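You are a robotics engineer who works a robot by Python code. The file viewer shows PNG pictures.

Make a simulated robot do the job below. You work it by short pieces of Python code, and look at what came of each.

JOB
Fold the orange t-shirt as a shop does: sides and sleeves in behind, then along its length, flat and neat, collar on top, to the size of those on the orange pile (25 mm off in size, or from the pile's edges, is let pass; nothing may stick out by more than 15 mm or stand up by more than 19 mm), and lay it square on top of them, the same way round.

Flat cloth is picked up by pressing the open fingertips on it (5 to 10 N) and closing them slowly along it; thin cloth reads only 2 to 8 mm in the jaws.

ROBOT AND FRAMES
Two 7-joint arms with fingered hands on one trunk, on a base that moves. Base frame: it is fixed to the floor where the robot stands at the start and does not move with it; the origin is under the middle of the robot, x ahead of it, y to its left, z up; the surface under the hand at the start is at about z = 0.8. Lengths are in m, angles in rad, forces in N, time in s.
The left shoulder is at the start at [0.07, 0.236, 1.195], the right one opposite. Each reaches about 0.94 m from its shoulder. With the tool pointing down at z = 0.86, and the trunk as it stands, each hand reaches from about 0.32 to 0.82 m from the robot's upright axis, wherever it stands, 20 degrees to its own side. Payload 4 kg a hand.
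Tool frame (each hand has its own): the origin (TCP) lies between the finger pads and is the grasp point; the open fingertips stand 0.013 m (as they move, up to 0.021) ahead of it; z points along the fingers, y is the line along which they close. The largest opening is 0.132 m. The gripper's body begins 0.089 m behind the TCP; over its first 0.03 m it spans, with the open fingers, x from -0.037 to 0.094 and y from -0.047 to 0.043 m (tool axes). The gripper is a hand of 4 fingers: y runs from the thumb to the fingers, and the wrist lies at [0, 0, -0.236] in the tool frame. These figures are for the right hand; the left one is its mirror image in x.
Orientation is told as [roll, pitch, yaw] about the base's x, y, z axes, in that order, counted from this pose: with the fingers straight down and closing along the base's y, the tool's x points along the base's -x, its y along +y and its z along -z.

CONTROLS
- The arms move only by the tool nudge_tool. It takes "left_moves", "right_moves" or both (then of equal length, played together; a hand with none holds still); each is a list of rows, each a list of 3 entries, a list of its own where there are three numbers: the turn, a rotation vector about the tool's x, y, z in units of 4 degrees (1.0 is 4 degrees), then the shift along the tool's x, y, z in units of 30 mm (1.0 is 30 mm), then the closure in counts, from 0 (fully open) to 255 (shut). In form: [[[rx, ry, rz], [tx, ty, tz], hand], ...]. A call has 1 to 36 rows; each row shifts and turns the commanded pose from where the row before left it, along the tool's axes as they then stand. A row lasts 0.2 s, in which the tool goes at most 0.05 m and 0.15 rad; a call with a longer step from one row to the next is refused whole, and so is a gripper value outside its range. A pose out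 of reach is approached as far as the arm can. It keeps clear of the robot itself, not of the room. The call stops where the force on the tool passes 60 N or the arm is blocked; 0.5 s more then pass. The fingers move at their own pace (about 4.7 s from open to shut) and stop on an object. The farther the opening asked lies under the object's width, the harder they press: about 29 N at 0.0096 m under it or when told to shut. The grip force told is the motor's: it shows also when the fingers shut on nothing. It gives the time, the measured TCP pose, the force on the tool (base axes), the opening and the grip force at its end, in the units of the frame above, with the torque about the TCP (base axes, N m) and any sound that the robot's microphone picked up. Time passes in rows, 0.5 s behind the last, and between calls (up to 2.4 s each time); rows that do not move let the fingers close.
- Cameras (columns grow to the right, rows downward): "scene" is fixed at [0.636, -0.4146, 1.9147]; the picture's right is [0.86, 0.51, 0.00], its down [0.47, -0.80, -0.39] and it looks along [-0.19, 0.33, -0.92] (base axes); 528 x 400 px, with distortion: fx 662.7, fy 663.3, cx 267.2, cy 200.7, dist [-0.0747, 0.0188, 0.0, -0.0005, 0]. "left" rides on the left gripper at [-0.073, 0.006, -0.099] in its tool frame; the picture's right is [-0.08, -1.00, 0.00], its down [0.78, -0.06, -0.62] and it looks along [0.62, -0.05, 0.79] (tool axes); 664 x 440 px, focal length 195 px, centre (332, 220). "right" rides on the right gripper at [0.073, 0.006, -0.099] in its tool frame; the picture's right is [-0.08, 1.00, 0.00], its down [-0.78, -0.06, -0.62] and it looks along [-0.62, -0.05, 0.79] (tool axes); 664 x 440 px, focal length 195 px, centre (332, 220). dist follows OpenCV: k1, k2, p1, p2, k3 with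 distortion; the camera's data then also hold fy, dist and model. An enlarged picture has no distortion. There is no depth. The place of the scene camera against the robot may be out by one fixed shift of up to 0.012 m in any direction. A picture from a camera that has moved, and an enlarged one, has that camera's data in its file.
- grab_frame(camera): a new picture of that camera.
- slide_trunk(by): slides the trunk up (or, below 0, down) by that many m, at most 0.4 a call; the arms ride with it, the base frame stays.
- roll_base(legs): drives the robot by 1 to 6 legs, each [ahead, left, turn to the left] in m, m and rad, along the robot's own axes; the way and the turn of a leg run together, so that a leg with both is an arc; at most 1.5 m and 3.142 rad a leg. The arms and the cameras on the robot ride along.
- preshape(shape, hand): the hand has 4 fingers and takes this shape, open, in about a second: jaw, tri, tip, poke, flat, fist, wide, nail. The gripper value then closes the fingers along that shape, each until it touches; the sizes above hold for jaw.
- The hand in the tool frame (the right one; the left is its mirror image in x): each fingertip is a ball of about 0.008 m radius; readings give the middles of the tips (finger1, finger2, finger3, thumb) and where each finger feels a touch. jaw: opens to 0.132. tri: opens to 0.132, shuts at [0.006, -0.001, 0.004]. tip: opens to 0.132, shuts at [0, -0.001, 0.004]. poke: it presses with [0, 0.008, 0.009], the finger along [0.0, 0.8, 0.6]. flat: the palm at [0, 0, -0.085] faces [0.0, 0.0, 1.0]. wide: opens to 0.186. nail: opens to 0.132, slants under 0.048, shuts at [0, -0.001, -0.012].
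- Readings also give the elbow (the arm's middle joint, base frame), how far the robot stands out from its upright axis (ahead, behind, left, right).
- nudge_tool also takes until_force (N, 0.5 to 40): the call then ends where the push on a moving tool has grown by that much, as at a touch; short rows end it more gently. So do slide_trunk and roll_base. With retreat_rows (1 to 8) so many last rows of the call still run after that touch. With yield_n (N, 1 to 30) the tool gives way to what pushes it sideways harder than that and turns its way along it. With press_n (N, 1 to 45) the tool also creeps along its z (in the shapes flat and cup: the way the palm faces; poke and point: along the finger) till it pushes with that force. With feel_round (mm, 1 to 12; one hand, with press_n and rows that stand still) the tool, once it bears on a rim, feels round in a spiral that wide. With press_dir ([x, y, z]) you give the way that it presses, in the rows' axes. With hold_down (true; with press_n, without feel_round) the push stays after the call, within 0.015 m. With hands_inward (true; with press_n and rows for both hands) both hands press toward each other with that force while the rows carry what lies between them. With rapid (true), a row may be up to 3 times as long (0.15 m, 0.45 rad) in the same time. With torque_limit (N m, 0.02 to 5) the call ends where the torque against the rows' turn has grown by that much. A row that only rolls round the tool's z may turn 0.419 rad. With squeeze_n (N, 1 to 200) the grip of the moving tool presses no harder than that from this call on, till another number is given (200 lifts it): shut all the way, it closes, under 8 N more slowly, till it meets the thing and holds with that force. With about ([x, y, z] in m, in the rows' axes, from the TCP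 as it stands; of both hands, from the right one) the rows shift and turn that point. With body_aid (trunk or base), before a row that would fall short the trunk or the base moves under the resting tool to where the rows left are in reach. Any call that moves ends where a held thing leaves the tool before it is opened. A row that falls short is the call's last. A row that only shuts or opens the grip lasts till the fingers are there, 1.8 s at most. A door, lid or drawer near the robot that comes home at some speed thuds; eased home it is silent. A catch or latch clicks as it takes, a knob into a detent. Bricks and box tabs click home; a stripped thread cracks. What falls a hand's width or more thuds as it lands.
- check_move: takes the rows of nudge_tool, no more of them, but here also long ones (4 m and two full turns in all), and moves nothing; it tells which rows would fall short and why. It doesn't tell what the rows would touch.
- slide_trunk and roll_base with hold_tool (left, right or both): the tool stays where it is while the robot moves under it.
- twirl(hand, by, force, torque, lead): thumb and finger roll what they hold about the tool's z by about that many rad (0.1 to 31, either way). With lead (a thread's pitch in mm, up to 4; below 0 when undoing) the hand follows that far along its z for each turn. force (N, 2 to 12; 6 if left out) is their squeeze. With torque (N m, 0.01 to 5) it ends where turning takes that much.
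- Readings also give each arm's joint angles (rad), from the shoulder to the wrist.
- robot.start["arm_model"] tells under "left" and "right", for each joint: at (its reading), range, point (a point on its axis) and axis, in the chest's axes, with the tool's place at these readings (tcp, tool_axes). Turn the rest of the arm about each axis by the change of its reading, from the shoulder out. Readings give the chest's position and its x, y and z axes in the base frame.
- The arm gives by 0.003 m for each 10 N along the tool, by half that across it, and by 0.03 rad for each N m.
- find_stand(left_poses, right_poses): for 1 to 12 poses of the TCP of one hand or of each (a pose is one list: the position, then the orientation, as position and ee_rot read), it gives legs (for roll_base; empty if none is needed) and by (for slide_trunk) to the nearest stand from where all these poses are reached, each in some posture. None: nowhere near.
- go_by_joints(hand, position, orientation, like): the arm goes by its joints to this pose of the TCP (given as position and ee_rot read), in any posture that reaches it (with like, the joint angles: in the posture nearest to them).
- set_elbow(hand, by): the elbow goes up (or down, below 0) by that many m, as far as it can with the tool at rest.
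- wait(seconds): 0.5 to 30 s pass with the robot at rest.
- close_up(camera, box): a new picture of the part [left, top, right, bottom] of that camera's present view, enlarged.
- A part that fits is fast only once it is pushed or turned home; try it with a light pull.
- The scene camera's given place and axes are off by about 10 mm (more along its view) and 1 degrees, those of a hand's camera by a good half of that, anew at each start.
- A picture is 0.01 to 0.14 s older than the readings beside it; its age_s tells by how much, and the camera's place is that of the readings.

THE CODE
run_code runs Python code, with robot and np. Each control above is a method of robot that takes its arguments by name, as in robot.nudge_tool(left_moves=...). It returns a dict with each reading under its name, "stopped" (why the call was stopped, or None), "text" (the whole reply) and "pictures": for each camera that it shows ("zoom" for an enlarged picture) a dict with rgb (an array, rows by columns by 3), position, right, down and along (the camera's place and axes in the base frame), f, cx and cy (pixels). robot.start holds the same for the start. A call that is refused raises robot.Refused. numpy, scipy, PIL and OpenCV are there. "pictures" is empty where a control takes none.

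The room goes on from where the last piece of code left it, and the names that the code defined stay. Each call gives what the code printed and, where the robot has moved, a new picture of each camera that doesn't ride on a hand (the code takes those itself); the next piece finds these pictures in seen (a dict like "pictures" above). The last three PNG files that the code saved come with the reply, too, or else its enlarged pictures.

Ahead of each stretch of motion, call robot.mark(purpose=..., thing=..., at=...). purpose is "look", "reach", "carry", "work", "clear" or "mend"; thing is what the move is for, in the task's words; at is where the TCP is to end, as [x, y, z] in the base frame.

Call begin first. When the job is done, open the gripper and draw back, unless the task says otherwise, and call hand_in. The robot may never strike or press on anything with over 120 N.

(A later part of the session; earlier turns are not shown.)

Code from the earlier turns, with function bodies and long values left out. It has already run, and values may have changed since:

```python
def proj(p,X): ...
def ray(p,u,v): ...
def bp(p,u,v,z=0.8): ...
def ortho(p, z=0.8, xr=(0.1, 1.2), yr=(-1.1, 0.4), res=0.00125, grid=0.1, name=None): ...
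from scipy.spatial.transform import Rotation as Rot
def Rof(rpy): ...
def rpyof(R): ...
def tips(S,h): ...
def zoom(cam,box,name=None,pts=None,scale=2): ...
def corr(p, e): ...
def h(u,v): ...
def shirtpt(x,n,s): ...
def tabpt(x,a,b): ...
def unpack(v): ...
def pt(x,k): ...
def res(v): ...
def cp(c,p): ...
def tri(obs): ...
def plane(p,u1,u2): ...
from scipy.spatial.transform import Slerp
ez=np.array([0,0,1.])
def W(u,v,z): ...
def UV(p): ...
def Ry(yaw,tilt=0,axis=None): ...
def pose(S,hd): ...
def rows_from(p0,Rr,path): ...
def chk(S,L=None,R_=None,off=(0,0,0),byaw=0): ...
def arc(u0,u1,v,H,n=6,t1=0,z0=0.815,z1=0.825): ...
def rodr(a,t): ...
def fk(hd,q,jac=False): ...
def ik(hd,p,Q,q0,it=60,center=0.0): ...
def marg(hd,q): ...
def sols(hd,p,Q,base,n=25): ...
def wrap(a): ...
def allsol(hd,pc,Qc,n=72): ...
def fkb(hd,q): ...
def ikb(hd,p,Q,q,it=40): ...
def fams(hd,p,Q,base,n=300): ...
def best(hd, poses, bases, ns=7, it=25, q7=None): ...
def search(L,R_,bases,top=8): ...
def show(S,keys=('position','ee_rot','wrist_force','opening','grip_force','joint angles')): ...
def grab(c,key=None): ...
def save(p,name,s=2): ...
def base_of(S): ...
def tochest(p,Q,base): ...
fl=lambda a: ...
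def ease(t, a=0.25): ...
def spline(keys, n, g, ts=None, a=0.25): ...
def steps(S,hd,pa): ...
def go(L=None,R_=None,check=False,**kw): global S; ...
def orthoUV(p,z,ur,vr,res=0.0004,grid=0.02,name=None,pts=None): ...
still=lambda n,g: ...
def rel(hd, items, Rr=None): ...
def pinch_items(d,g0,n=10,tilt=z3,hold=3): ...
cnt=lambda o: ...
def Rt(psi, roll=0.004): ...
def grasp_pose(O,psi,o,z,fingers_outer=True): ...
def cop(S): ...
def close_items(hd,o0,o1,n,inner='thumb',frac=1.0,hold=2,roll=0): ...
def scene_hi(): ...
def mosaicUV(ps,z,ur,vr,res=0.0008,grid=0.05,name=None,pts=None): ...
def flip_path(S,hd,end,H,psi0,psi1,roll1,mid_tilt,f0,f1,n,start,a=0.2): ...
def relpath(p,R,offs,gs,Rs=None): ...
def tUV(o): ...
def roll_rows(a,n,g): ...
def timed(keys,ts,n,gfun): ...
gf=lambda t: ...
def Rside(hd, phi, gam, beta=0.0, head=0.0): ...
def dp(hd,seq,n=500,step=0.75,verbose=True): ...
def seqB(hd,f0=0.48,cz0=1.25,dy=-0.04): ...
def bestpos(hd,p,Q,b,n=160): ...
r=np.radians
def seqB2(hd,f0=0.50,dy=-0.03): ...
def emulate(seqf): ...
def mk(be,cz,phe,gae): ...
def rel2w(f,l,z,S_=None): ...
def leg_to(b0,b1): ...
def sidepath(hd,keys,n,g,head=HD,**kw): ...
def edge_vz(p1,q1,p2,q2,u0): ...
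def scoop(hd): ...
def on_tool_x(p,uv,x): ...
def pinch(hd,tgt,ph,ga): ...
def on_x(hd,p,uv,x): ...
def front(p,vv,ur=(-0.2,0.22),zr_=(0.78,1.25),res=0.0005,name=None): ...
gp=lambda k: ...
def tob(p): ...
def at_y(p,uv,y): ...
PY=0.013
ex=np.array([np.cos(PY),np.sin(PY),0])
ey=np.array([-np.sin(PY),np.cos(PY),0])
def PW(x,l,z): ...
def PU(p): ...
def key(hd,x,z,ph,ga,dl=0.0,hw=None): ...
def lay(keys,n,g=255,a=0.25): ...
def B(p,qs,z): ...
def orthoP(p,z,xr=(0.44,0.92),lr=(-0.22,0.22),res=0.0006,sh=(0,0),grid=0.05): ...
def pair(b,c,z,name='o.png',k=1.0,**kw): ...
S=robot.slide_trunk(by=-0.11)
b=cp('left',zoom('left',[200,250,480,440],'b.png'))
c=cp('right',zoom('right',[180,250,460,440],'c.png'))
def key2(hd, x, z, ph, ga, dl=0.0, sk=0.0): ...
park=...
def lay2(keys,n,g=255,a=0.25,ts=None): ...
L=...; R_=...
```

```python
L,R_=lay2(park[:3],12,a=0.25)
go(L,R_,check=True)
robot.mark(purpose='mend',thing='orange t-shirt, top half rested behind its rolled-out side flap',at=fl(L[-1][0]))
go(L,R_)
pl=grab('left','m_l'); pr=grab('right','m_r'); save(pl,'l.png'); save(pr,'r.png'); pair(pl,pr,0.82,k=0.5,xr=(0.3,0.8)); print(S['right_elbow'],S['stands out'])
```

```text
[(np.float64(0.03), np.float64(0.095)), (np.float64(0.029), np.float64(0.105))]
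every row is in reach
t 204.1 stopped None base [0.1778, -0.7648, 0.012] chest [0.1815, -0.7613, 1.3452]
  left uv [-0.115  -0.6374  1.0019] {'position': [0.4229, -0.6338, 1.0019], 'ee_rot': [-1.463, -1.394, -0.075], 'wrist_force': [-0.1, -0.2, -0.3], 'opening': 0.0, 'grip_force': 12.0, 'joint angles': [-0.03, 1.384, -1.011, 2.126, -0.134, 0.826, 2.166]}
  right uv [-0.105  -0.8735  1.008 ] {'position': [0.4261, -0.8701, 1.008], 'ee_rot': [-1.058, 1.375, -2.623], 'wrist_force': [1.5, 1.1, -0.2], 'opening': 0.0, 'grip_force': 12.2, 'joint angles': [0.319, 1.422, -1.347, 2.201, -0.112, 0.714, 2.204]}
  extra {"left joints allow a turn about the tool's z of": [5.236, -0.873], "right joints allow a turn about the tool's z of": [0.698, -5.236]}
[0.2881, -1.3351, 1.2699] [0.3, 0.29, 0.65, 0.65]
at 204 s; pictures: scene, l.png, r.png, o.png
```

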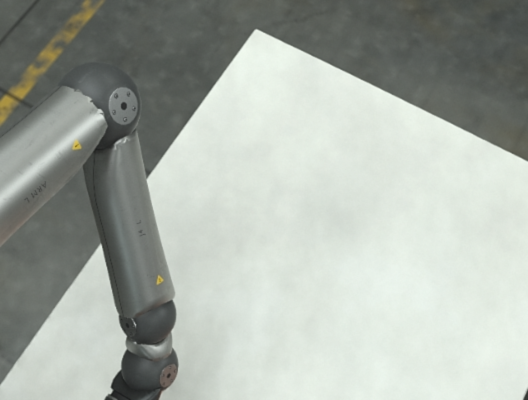

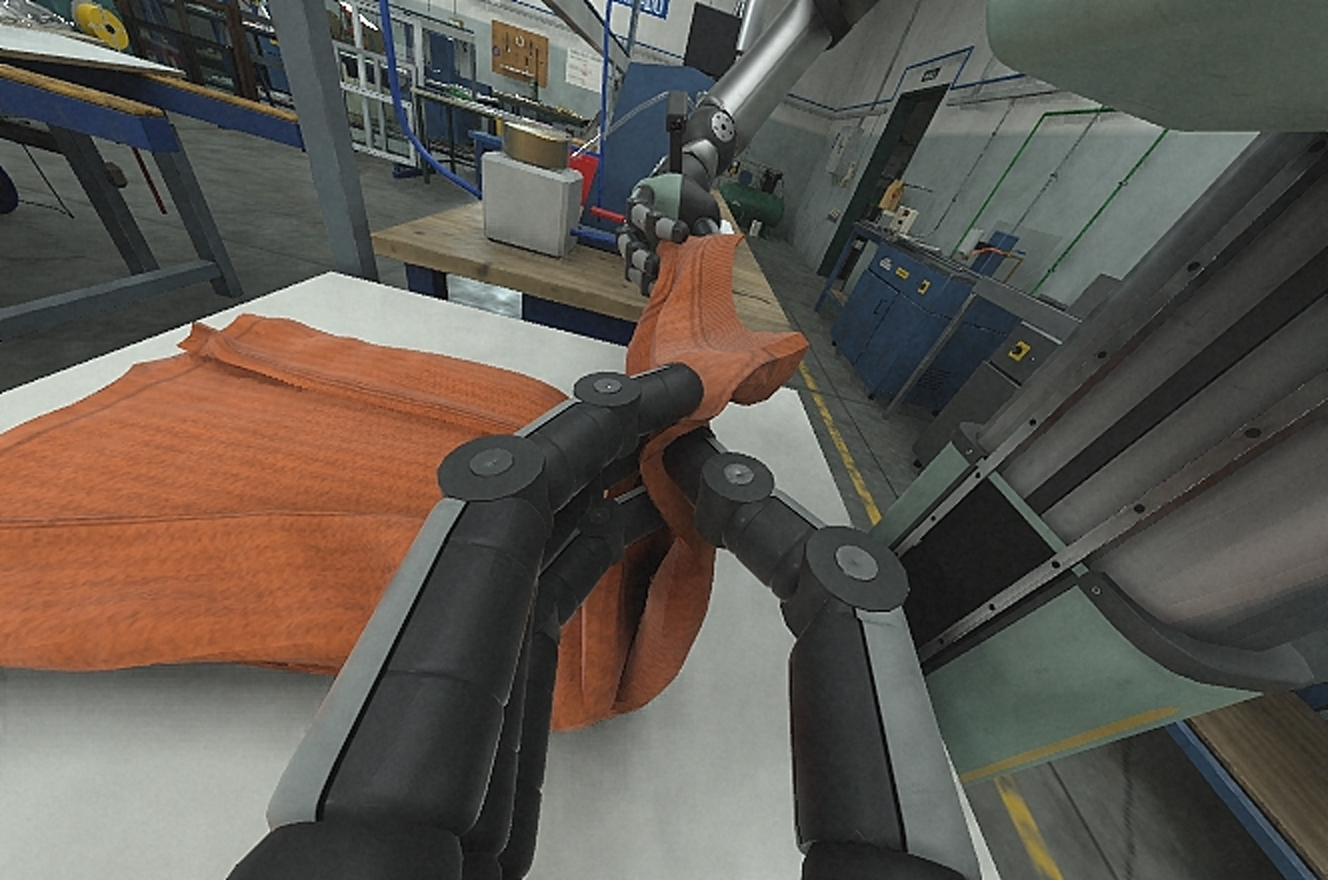

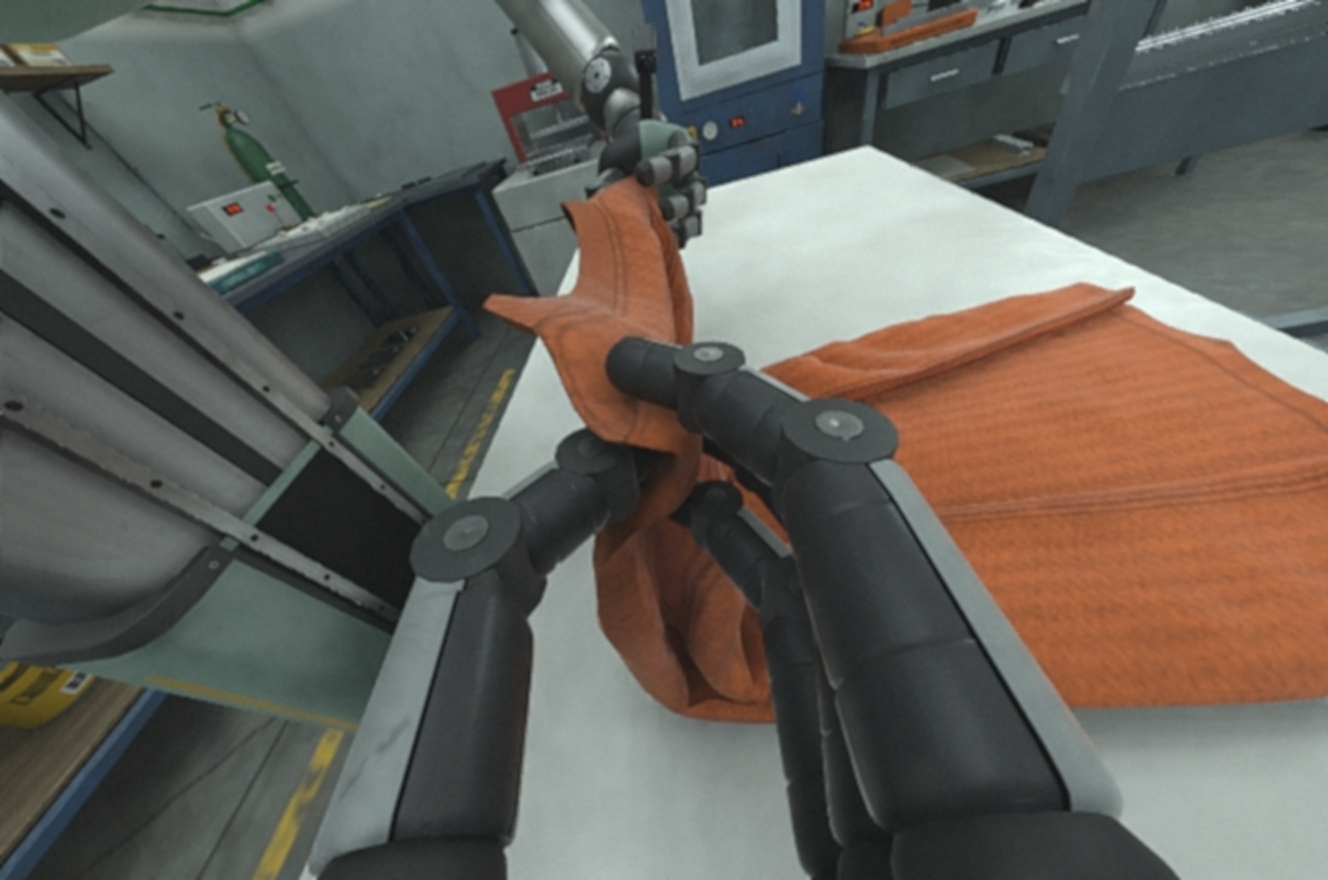

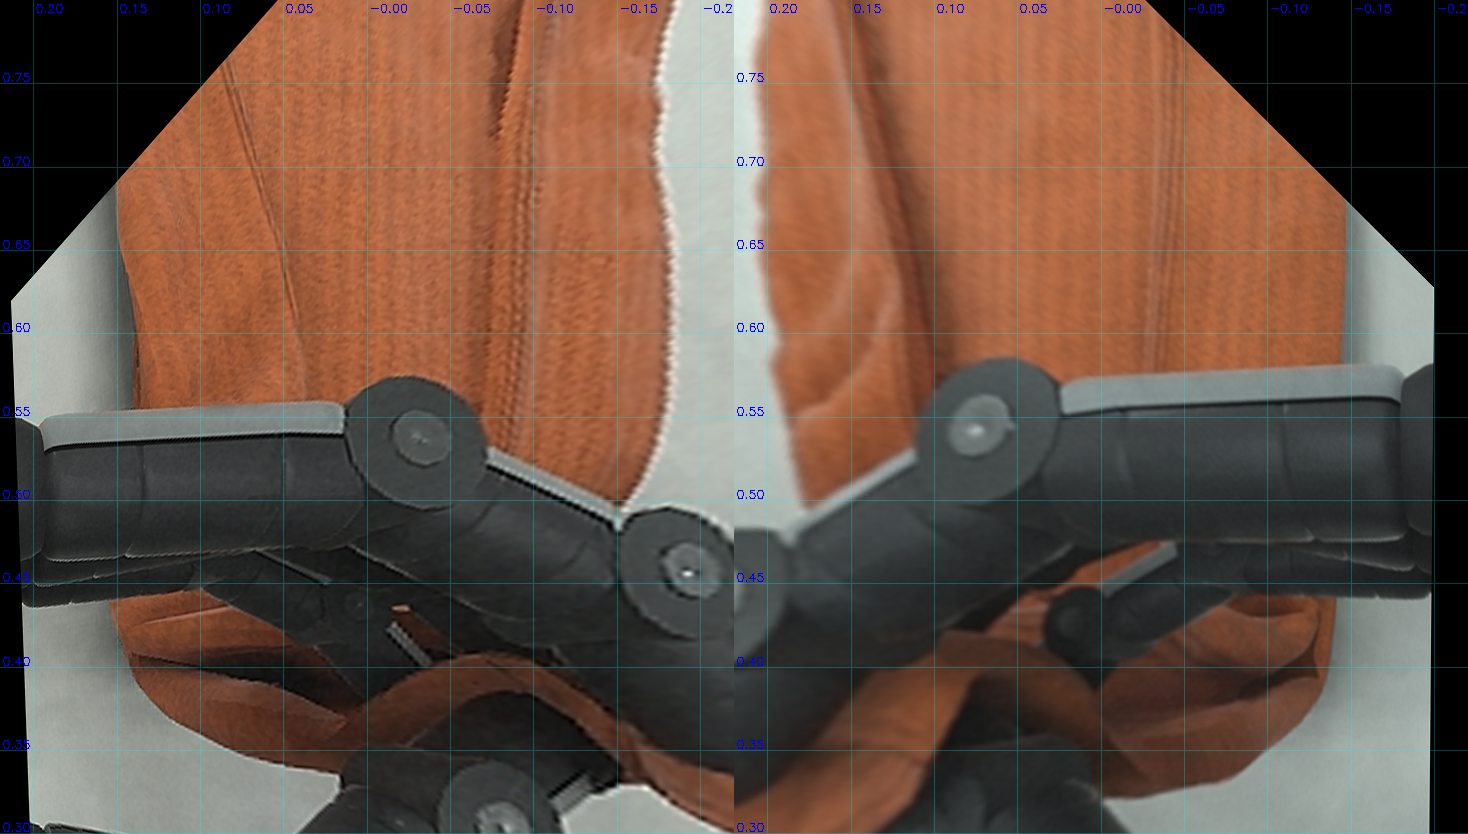

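```python
a=cp('left',zoom('left',[0,130,200,260],'a.png')); b=cp('right',zoom('right',[464,110,664,240],'b.png'))
pair(pl,pr,0.84,k=0.5,xr=(0.5,0.92),name='o.png')
```

```text
at 204 s; pictures: a.png, b.png, o.png
```

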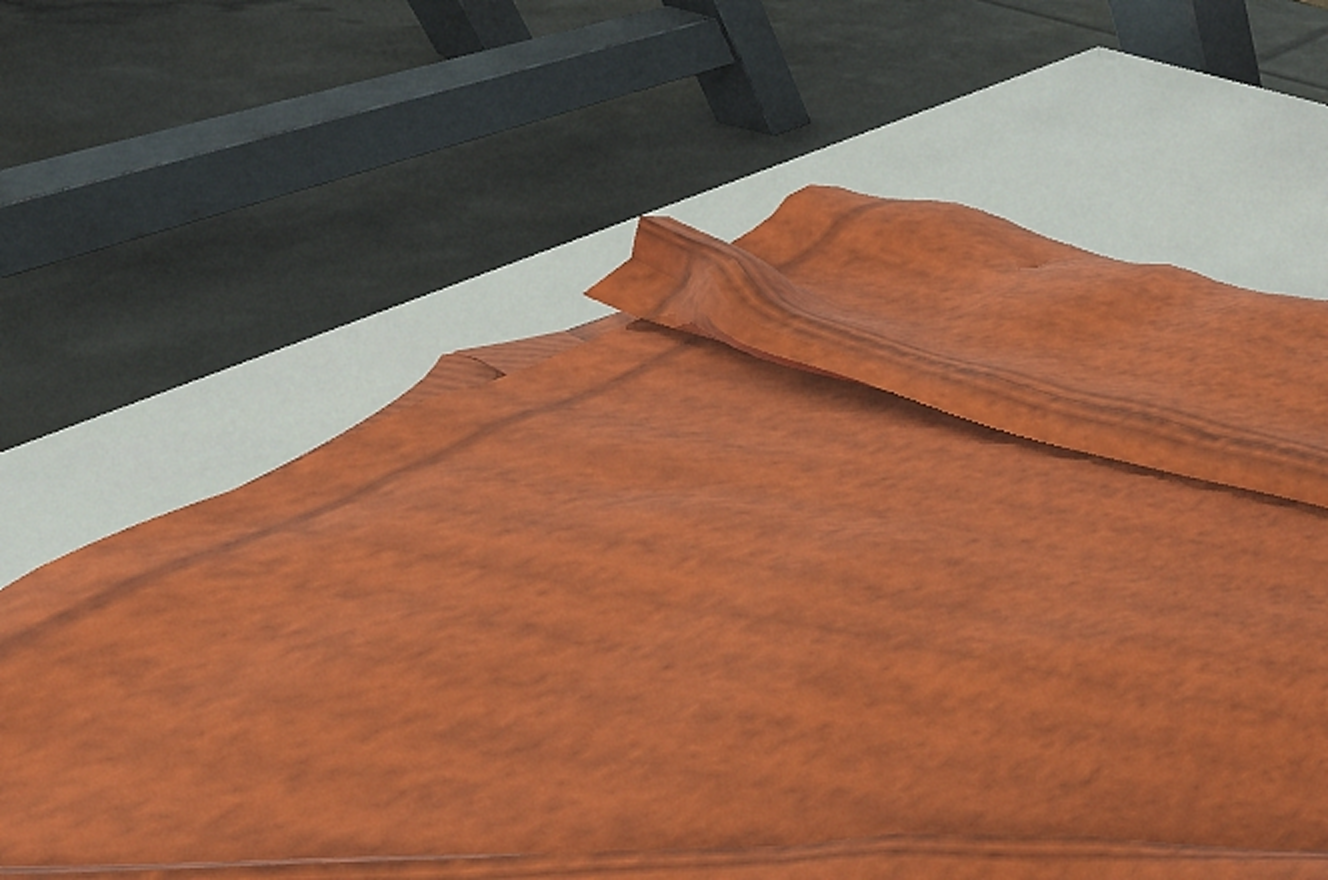

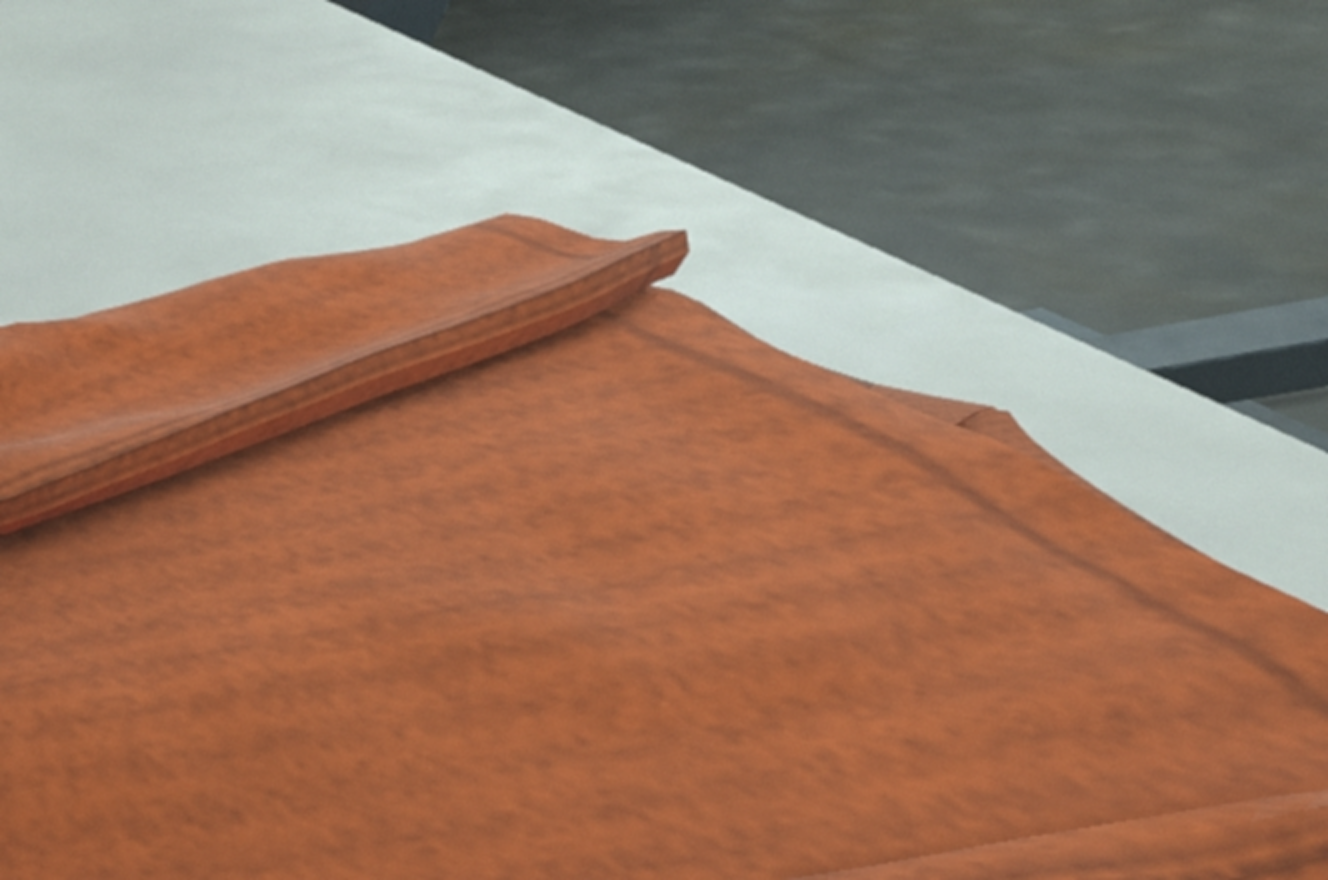

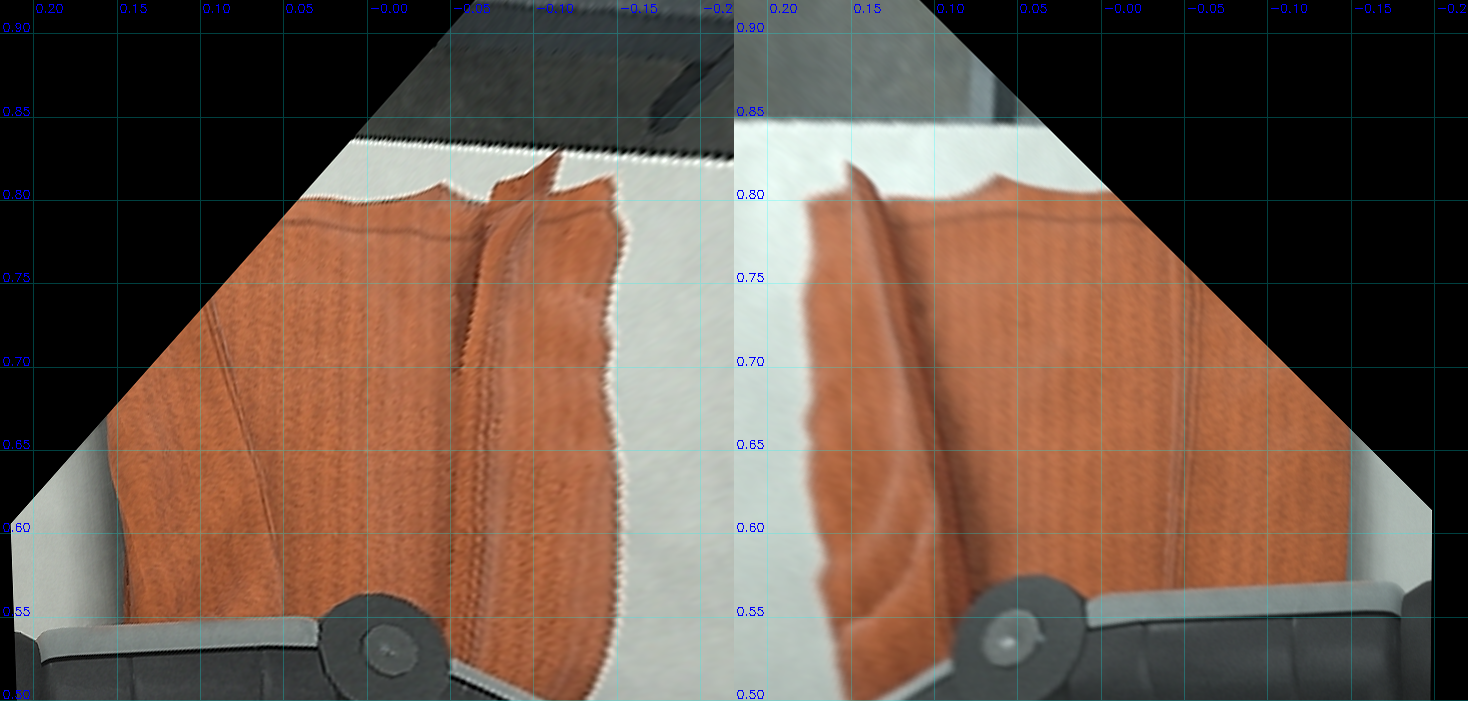

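```python
pk=[(0.47,0.952,122,12,0.018,0.018),(0.52,0.908,145,22,0.025,0.026),(0.555,0.888,160,29,0.029,0.030)]
L,R_=lay2(pk,12,a=0.25,ts=np.array([0,0.38,0.75,1.0]))
go(L,R_,check=True)
robot.mark(purpose='mend',thing='orange t-shirt, top half rested behind its rolled-out side flap',at=fl(L[-1][0]))
go(L,R_)
pl=grab('left','n_l'); pr=grab('right','n_r'); save(pl,'l.png'); save(pr,'r.png')
```

```text
[(np.float64(0.02), np.float64(0.137)), (np.float64(0.022), np.float64(0.127))]
every row is in reach
t 207.4 stopped None base [0.1778, -0.7648, 0.012] chest [0.1823, -0.7612, 1.3451]
  left uv [ 0.0025 -0.6154  0.8834] {'position': [0.541, -0.6152, 0.8834], 'ee_rot': [-1.105, -0.333, 0.022], 'wrist_force': [-0.2, -0.1, -0.1], 'opening': 0.0, 'grip_force': 12.0, 'joint angles': [-0.23, 0.824, -0.206, 1.861, -1.0, 0.264, 3.009]}
  right uv [ 0.0363 -0.8491  0.8914] {'position': [0.568, -0.8498, 0.8914], 'ee_rot': [-1.011, 0.32, -2.867], 'wrist_force': [1.1, 0.8, 0.1], 'opening': 0.0, 'grip_force': 12.2, 'joint angles': [0.145, 0.719, -0.414, 1.749, -1.26, 0.148, 3.004]}
  extra {"left joints allow a turn about the tool's z of": [6.283, 0.0], "right joints allow a turn about the tool's z of": [0.0, -6.283]}
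at 208 s; pictures: scene, l.png, r.png
```

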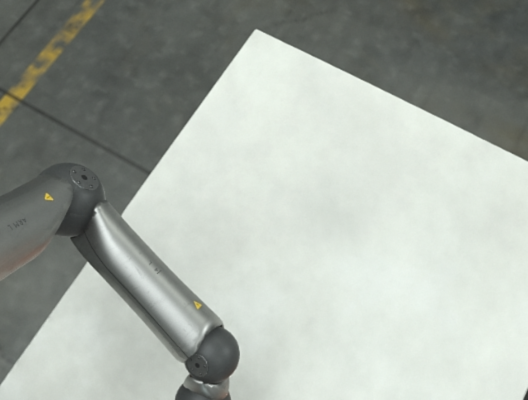

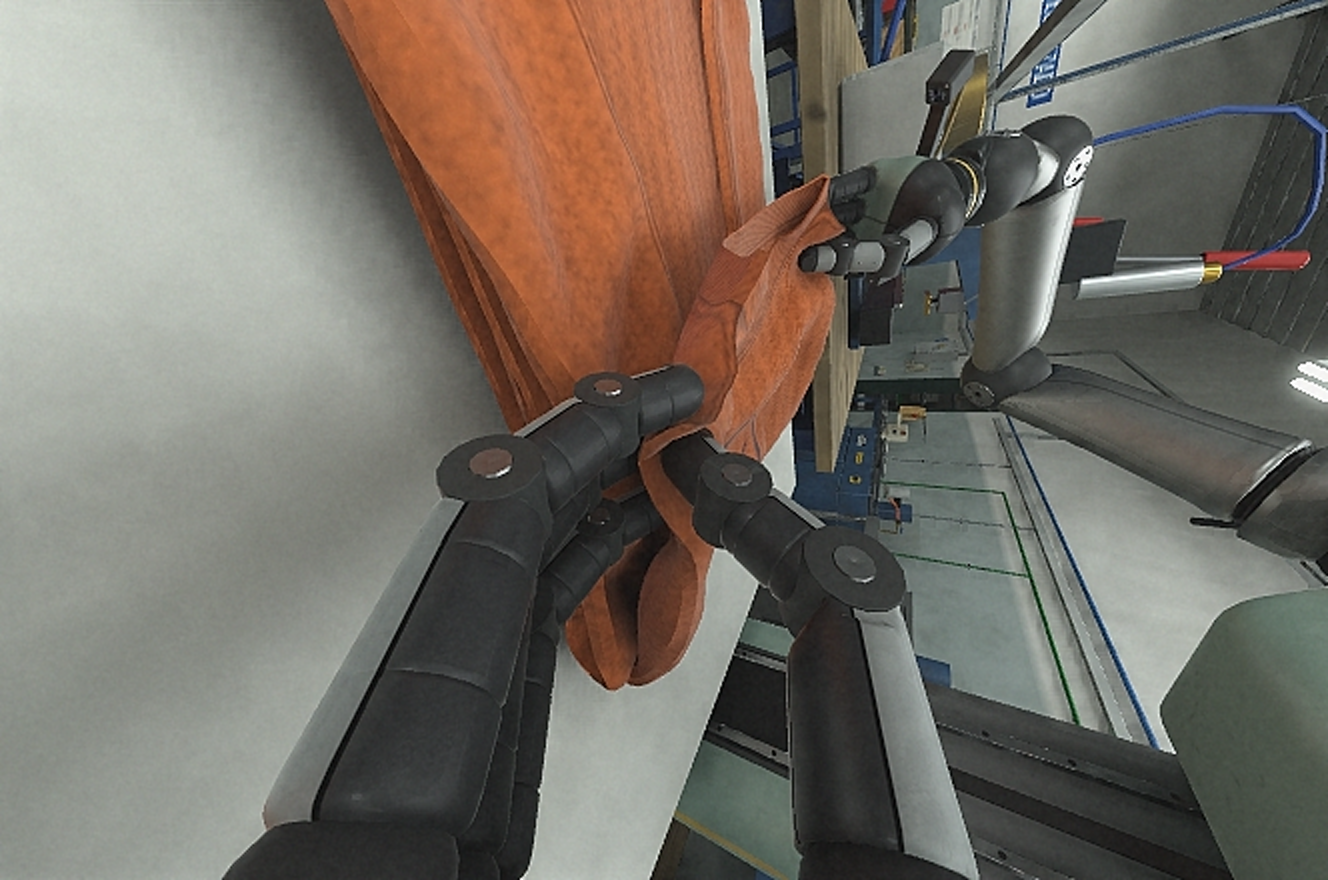

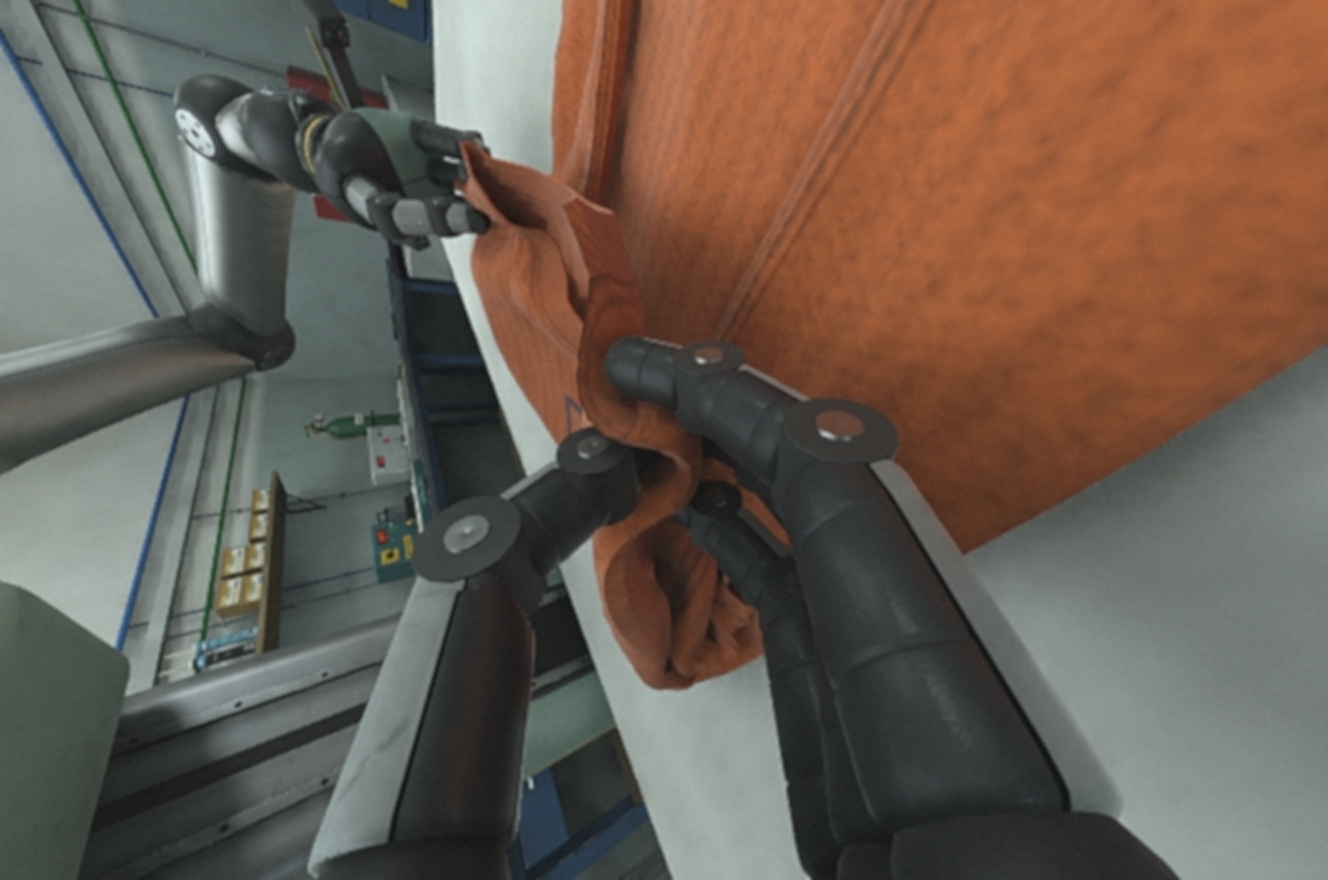

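```python
def Rdown(yaw,tilt=0.0,pitch=0.0,hd='left'):
    # tilt>0: fingers point inward (toward the pile's middle); pitch>0: fingers point forward
    s=1 if hd=='left' else -1
    Q=Rof([0,0,0]) if hd=='left' else Rof([0,0,np.pi])
    return Rot.from_rotvec([0,0,PY+yaw]).as_matrix()@Rot.from_rotvec([0,-pitch,0]).as_matrix()@Rot.from_rotvec([-s*tilt,0,0]).as_matrix()@Q
def release(hd,o=0.028,out=0.05,n0=5,n1=5,up=0.004):
    s=1 if hd=='left' else -1; p0,Q0=pose(S,hd); pa=[]
    for i in range(1,n0+1): pa.append((p0-Q0[:,1]*o/2*0.8*i/n0,Q0,cnt(o)))
    p1=pa[-1][0]
    return pa,p1,Q0
pa,p1,Q1=release('left')
for yaw,tilt,pitch in[(0.3,0,0),(0.3,0.2,0),(0.0,0,0),(0.0,0.2,0),(0.3,0.15,0.15)]:
    Qh=Rdown(yaw,tilt,pitch); Qm=Slerp([0,1],Rot.from_matrix([Q1,Qh]))(0.35).as_matrix()
    L=pa+spline([(p1,Q1),(p1+ey*0.05+ez*0.004,Q1),(PW(0.63,0.205,0.935),Qm),(PW(0.785,0.125,0.915),Qh)],18,cnt(0.034),a=0.2,ts=np.array([0,0.2,0.5,1]))+[(PW(0.79,0.12,0.84),Qh,200),(PW(0.78,0.04,0.84),Rdown(0,tilt,pitch),200)]
    print(yaw,tilt,pitch); go(L,None,check=True)
pickle_n=(pl,pr); S_park=dict(S)
```

```text
0.3 0 0
[(np.float64(0.081), np.float64(0.3))]
left hand would fall short: row 11, 12, 13, 14, 15, 16, 17, 18, 19, 20, 21, 22, 23, 24, 25 (row 11: joint 5, 7 at its end (1 is at the shoulder); short by 0.003 m and 0.017 rad; another posture of the arm reaches the last pose; with body_aid the robot looks for a place from which the rows are in reach)
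0.3 0.2 0
[(np.float64(0.081), np.float64(0.3))]
left hand would fall short: row 12, 13, 14, 15, 16, 17, 18, 19, 20, 21, 22, 23, 24, 25 (row 12: joint 5, 7 at its end (1 is at the shoulder); short by 0.024 m and 0.087 rad; another posture of the arm reaches the last pose; with body_aid the robot looks for a place from which the rows are in reach)
0.0 0 0
[(np.float64(0.081), np.float64(0.104))]
left hand would fall short: row 12, 13, 14, 15, 16, 17, 18, 19, 20, 21, 22, 23, 24, 25 (row 12: joint 5, 7 at its end (1 is at the shoulder); short by 0.023 m and 0.087 rad; another posture of the arm reaches the last pose; with body_aid the robot looks for a place from which the rows are in reach)
0.0 0.2 0
[(np.float64(0.081), np.float64(0.087))]
left hand would fall short: row 12, 13, 14, 15, 16, 17, 18, 19, 20, 21, 22, 23, 24, 25 (row 12: joint 5, 7 at its end (1 is at the shoulder); short by 0.02 m and 0.07 rad; another posture of the arm reaches the last pose; with body_aid the robot looks for a place from which the rows are in reach)
0.3 0.15 0.15
[(np.float64(0.081), np.float64(0.3))]
left hand would fall short: row 12, 13, 14, 15, 16, 17, 18, 19, 20, 21, 22, 23, 24, 25 (row 12: joint 5, 7 at its end (1 is at the shoulder); short by 0.023 m and 0.087 rad; another posture of the arm reaches the last pose; with body_aid the robot looks for a place from which the rows are in reach)
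at 208 s; pictures: scene
```

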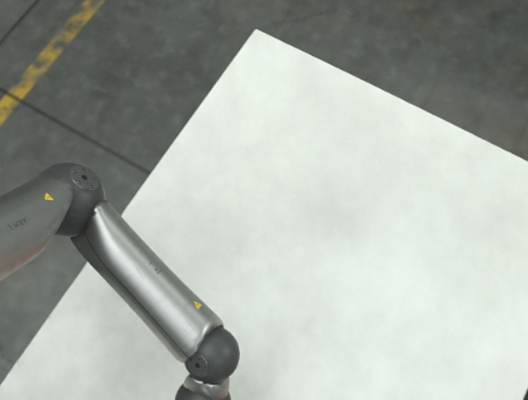

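```python
pa,p1,Q1=release('left')
RS=lambda ph,ga,be=0.0,hd='left':Rside(hd,r(ph),r(ga),r(be),PY)
keys=[(p1,Q1),(p1+ey*0.05+ez*0.004,Q1),(PW(0.60,0.215,0.935),RS(120,42,-3)),(PW(0.69,0.175,0.945),RS(68,65)),(PW(0.775,0.115,0.915),RS(18,85))]
L=pa+spline(keys,30,cnt(0.034),a=0.12,ts=np.array([0,0.16,0.42,0.71,1]))
go(L,None,check=True)
L2=L[::2]+[(PW(0.79,0.11,0.84),RS(18,88),200),(PW(0.775,0.04,0.845),RS(3,88),200),(PW(0.74,-0.05,0.845),RS(0,80),200)]
go(L2,None,check=True)
```

```text
[(np.float64(0.014), np.float64(0.132))]
every row is in reach
[(np.float64(0.097), np.float64(0.264))]
every row is in reach
at 208 s; pictures: scene
```

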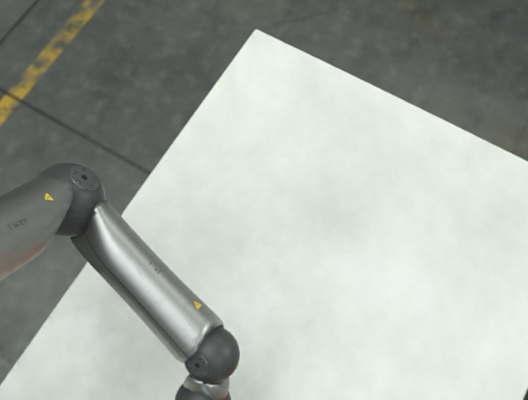

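```python
L=pa+spline([(p1,Q1),(p1+ey*0.05+ez*0.002,Q1)],5,cnt(0.03),a=0.3)
robot.mark(purpose='mend',thing='left shoulder of the orange t-shirt, let go for the moment',at=fl(L[-1][0]))
go(L,None)
pl=grab('left','o_l'); pr=grab('right','o_r'); save(pl,'l.png'); b=cp('right',zoom('right',[190,30,370,180],'b.png'))
```

```text
t 210.0 stopped None base [0.1778, -0.7648, 0.012] chest [0.1824, -0.761, 1.345]
  left uv [-0.0024 -0.5701  0.8942] {'position': [0.5374, -0.5698, 0.8942], 'ee_rot': [-1.105, -0.333, 0.024], 'wrist_force': [-0.1, 0.0, -0.1], 'opening': 0.0296, 'grip_force': 0.0, 'joint angles': [-0.29, 0.848, -0.059, 1.831, -1.105, 0.339, 2.967]}
  right uv [ 0.0364 -0.8493  0.8917] {'position': [0.5681, -0.85, 0.8917], 'ee_rot': [-1.011, 0.321, -2.867], 'wrist_force': [1.1, 0.7, 0.1], 'opening': 0.0, 'grip_force': 12.5, 'joint angles': [0.145, 0.721, -0.414, 1.749, -1.26, 0.15, 3.004]}
  extra {"left joints allow a turn about the tool's z of": [6.283, 0.0]}
at 210 s; pictures: scene, l.png, b.png
```

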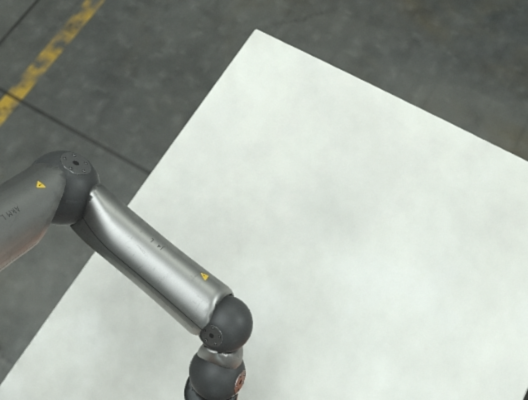

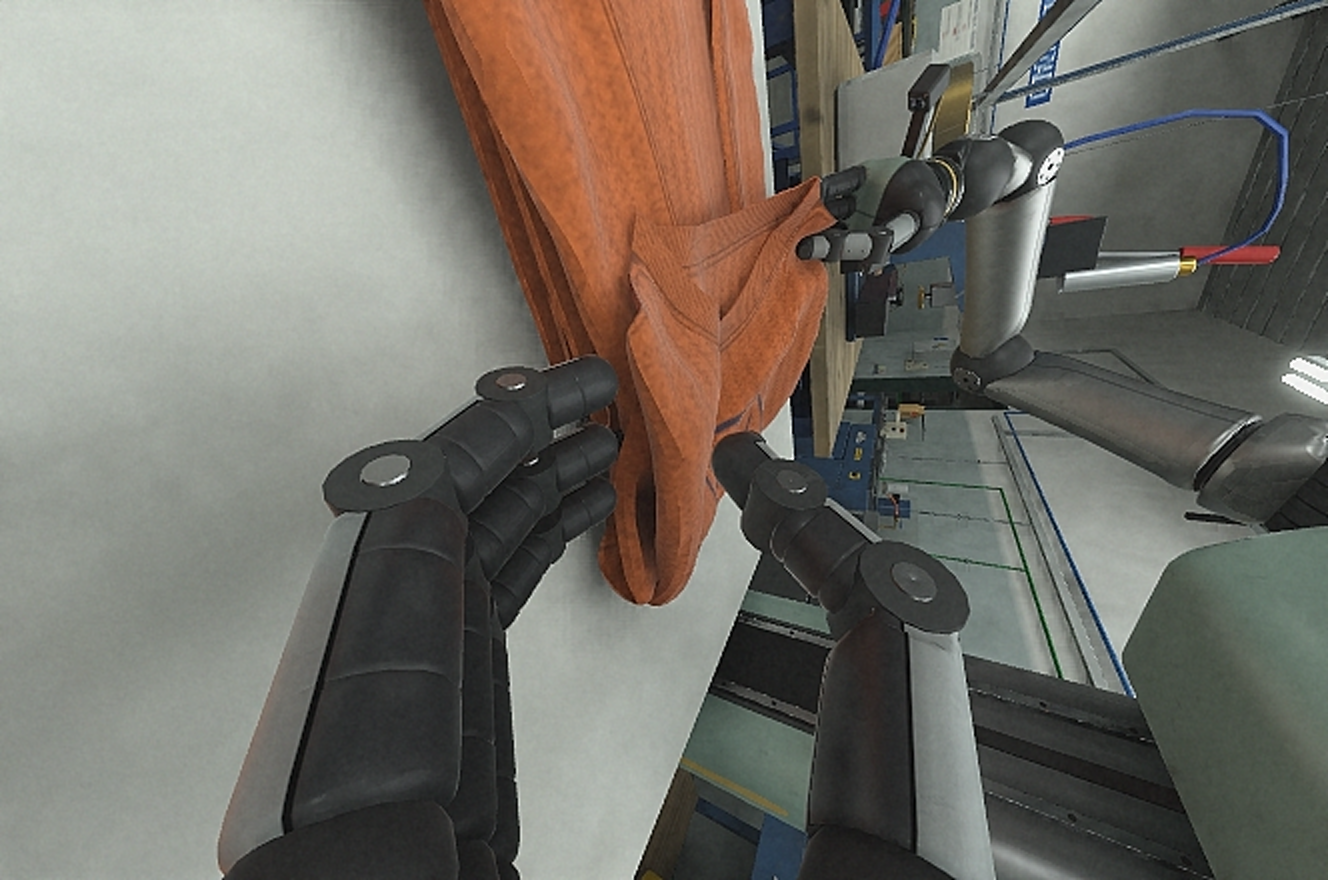

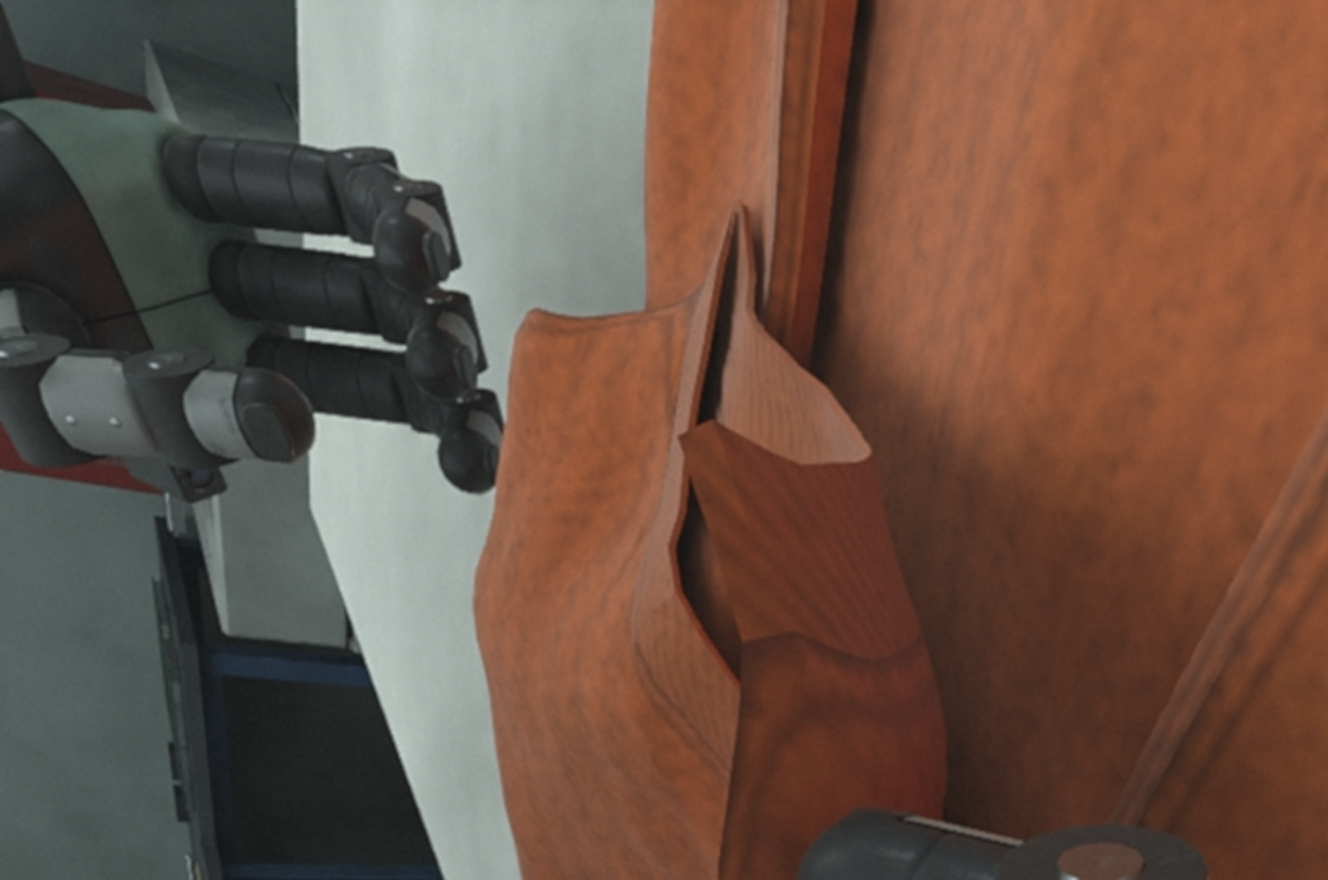

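```python
a_o=cp('left',zoom('left',[250,90,420,320],'a.png')); b_o=b; S_out=dict(S)
p1,Q1=pose(S,'left')
keys=[(p1,Q1),(PW(0.60,0.215,0.94),RS(122,42,-3)),(PW(0.69,0.175,0.945),RS(68,65)),(PW(0.775,0.115,0.915),RS(18,85))]
L=spline(keys,24,cnt(0.040),a=0.15,ts=np.array([0,0.29,0.65,1]))
go(L,None,check=True)
robot.mark(purpose='mend',thing='left side flap of the orange t-shirt',at=fl(L[-1][0]))
go(L,None)
pl=grab('left','p_l'); pr=grab('right','p_r'); save(pl,'l.png'); save(pr,'r.png')
```

```text
[(np.float64(0.015), np.float64(0.142))]
every row is in reach
t 215.5 stopped None base [0.1778, -0.7648, 0.012] chest [0.1843, -0.762, 1.3444]
  left uv [ 0.2357 -0.6411  0.9148] {'position': [0.7733, -0.6476, 0.9148], 'ee_rot': [0.085, -0.031, -2.818], 'wrist_force': [-0.2, 0.0, 0.0], 'opening': 0.0391, 'grip_force': 0.1, 'joint angles': [1.47, 0.372, -1.782, 1.286, -1.234, 0.033, 1.237]}
  right uv [ 0.0364 -0.8502  0.8913] {'position': [0.5681, -0.8509, 0.8913], 'ee_rot': [-1.012, 0.321, -2.868], 'wrist_force': [1.0, 1.1, 0.0], 'opening': 0.0, 'grip_force': 11.7, 'joint angles': [0.14, 0.724, -0.41, 1.758, -1.258, 0.15, 3.007]}
  extra {"left joints allow a turn about the tool's z of": [4.538, -1.92]}
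at 216 s; pictures: scene, a.png, l.png, r.png
```

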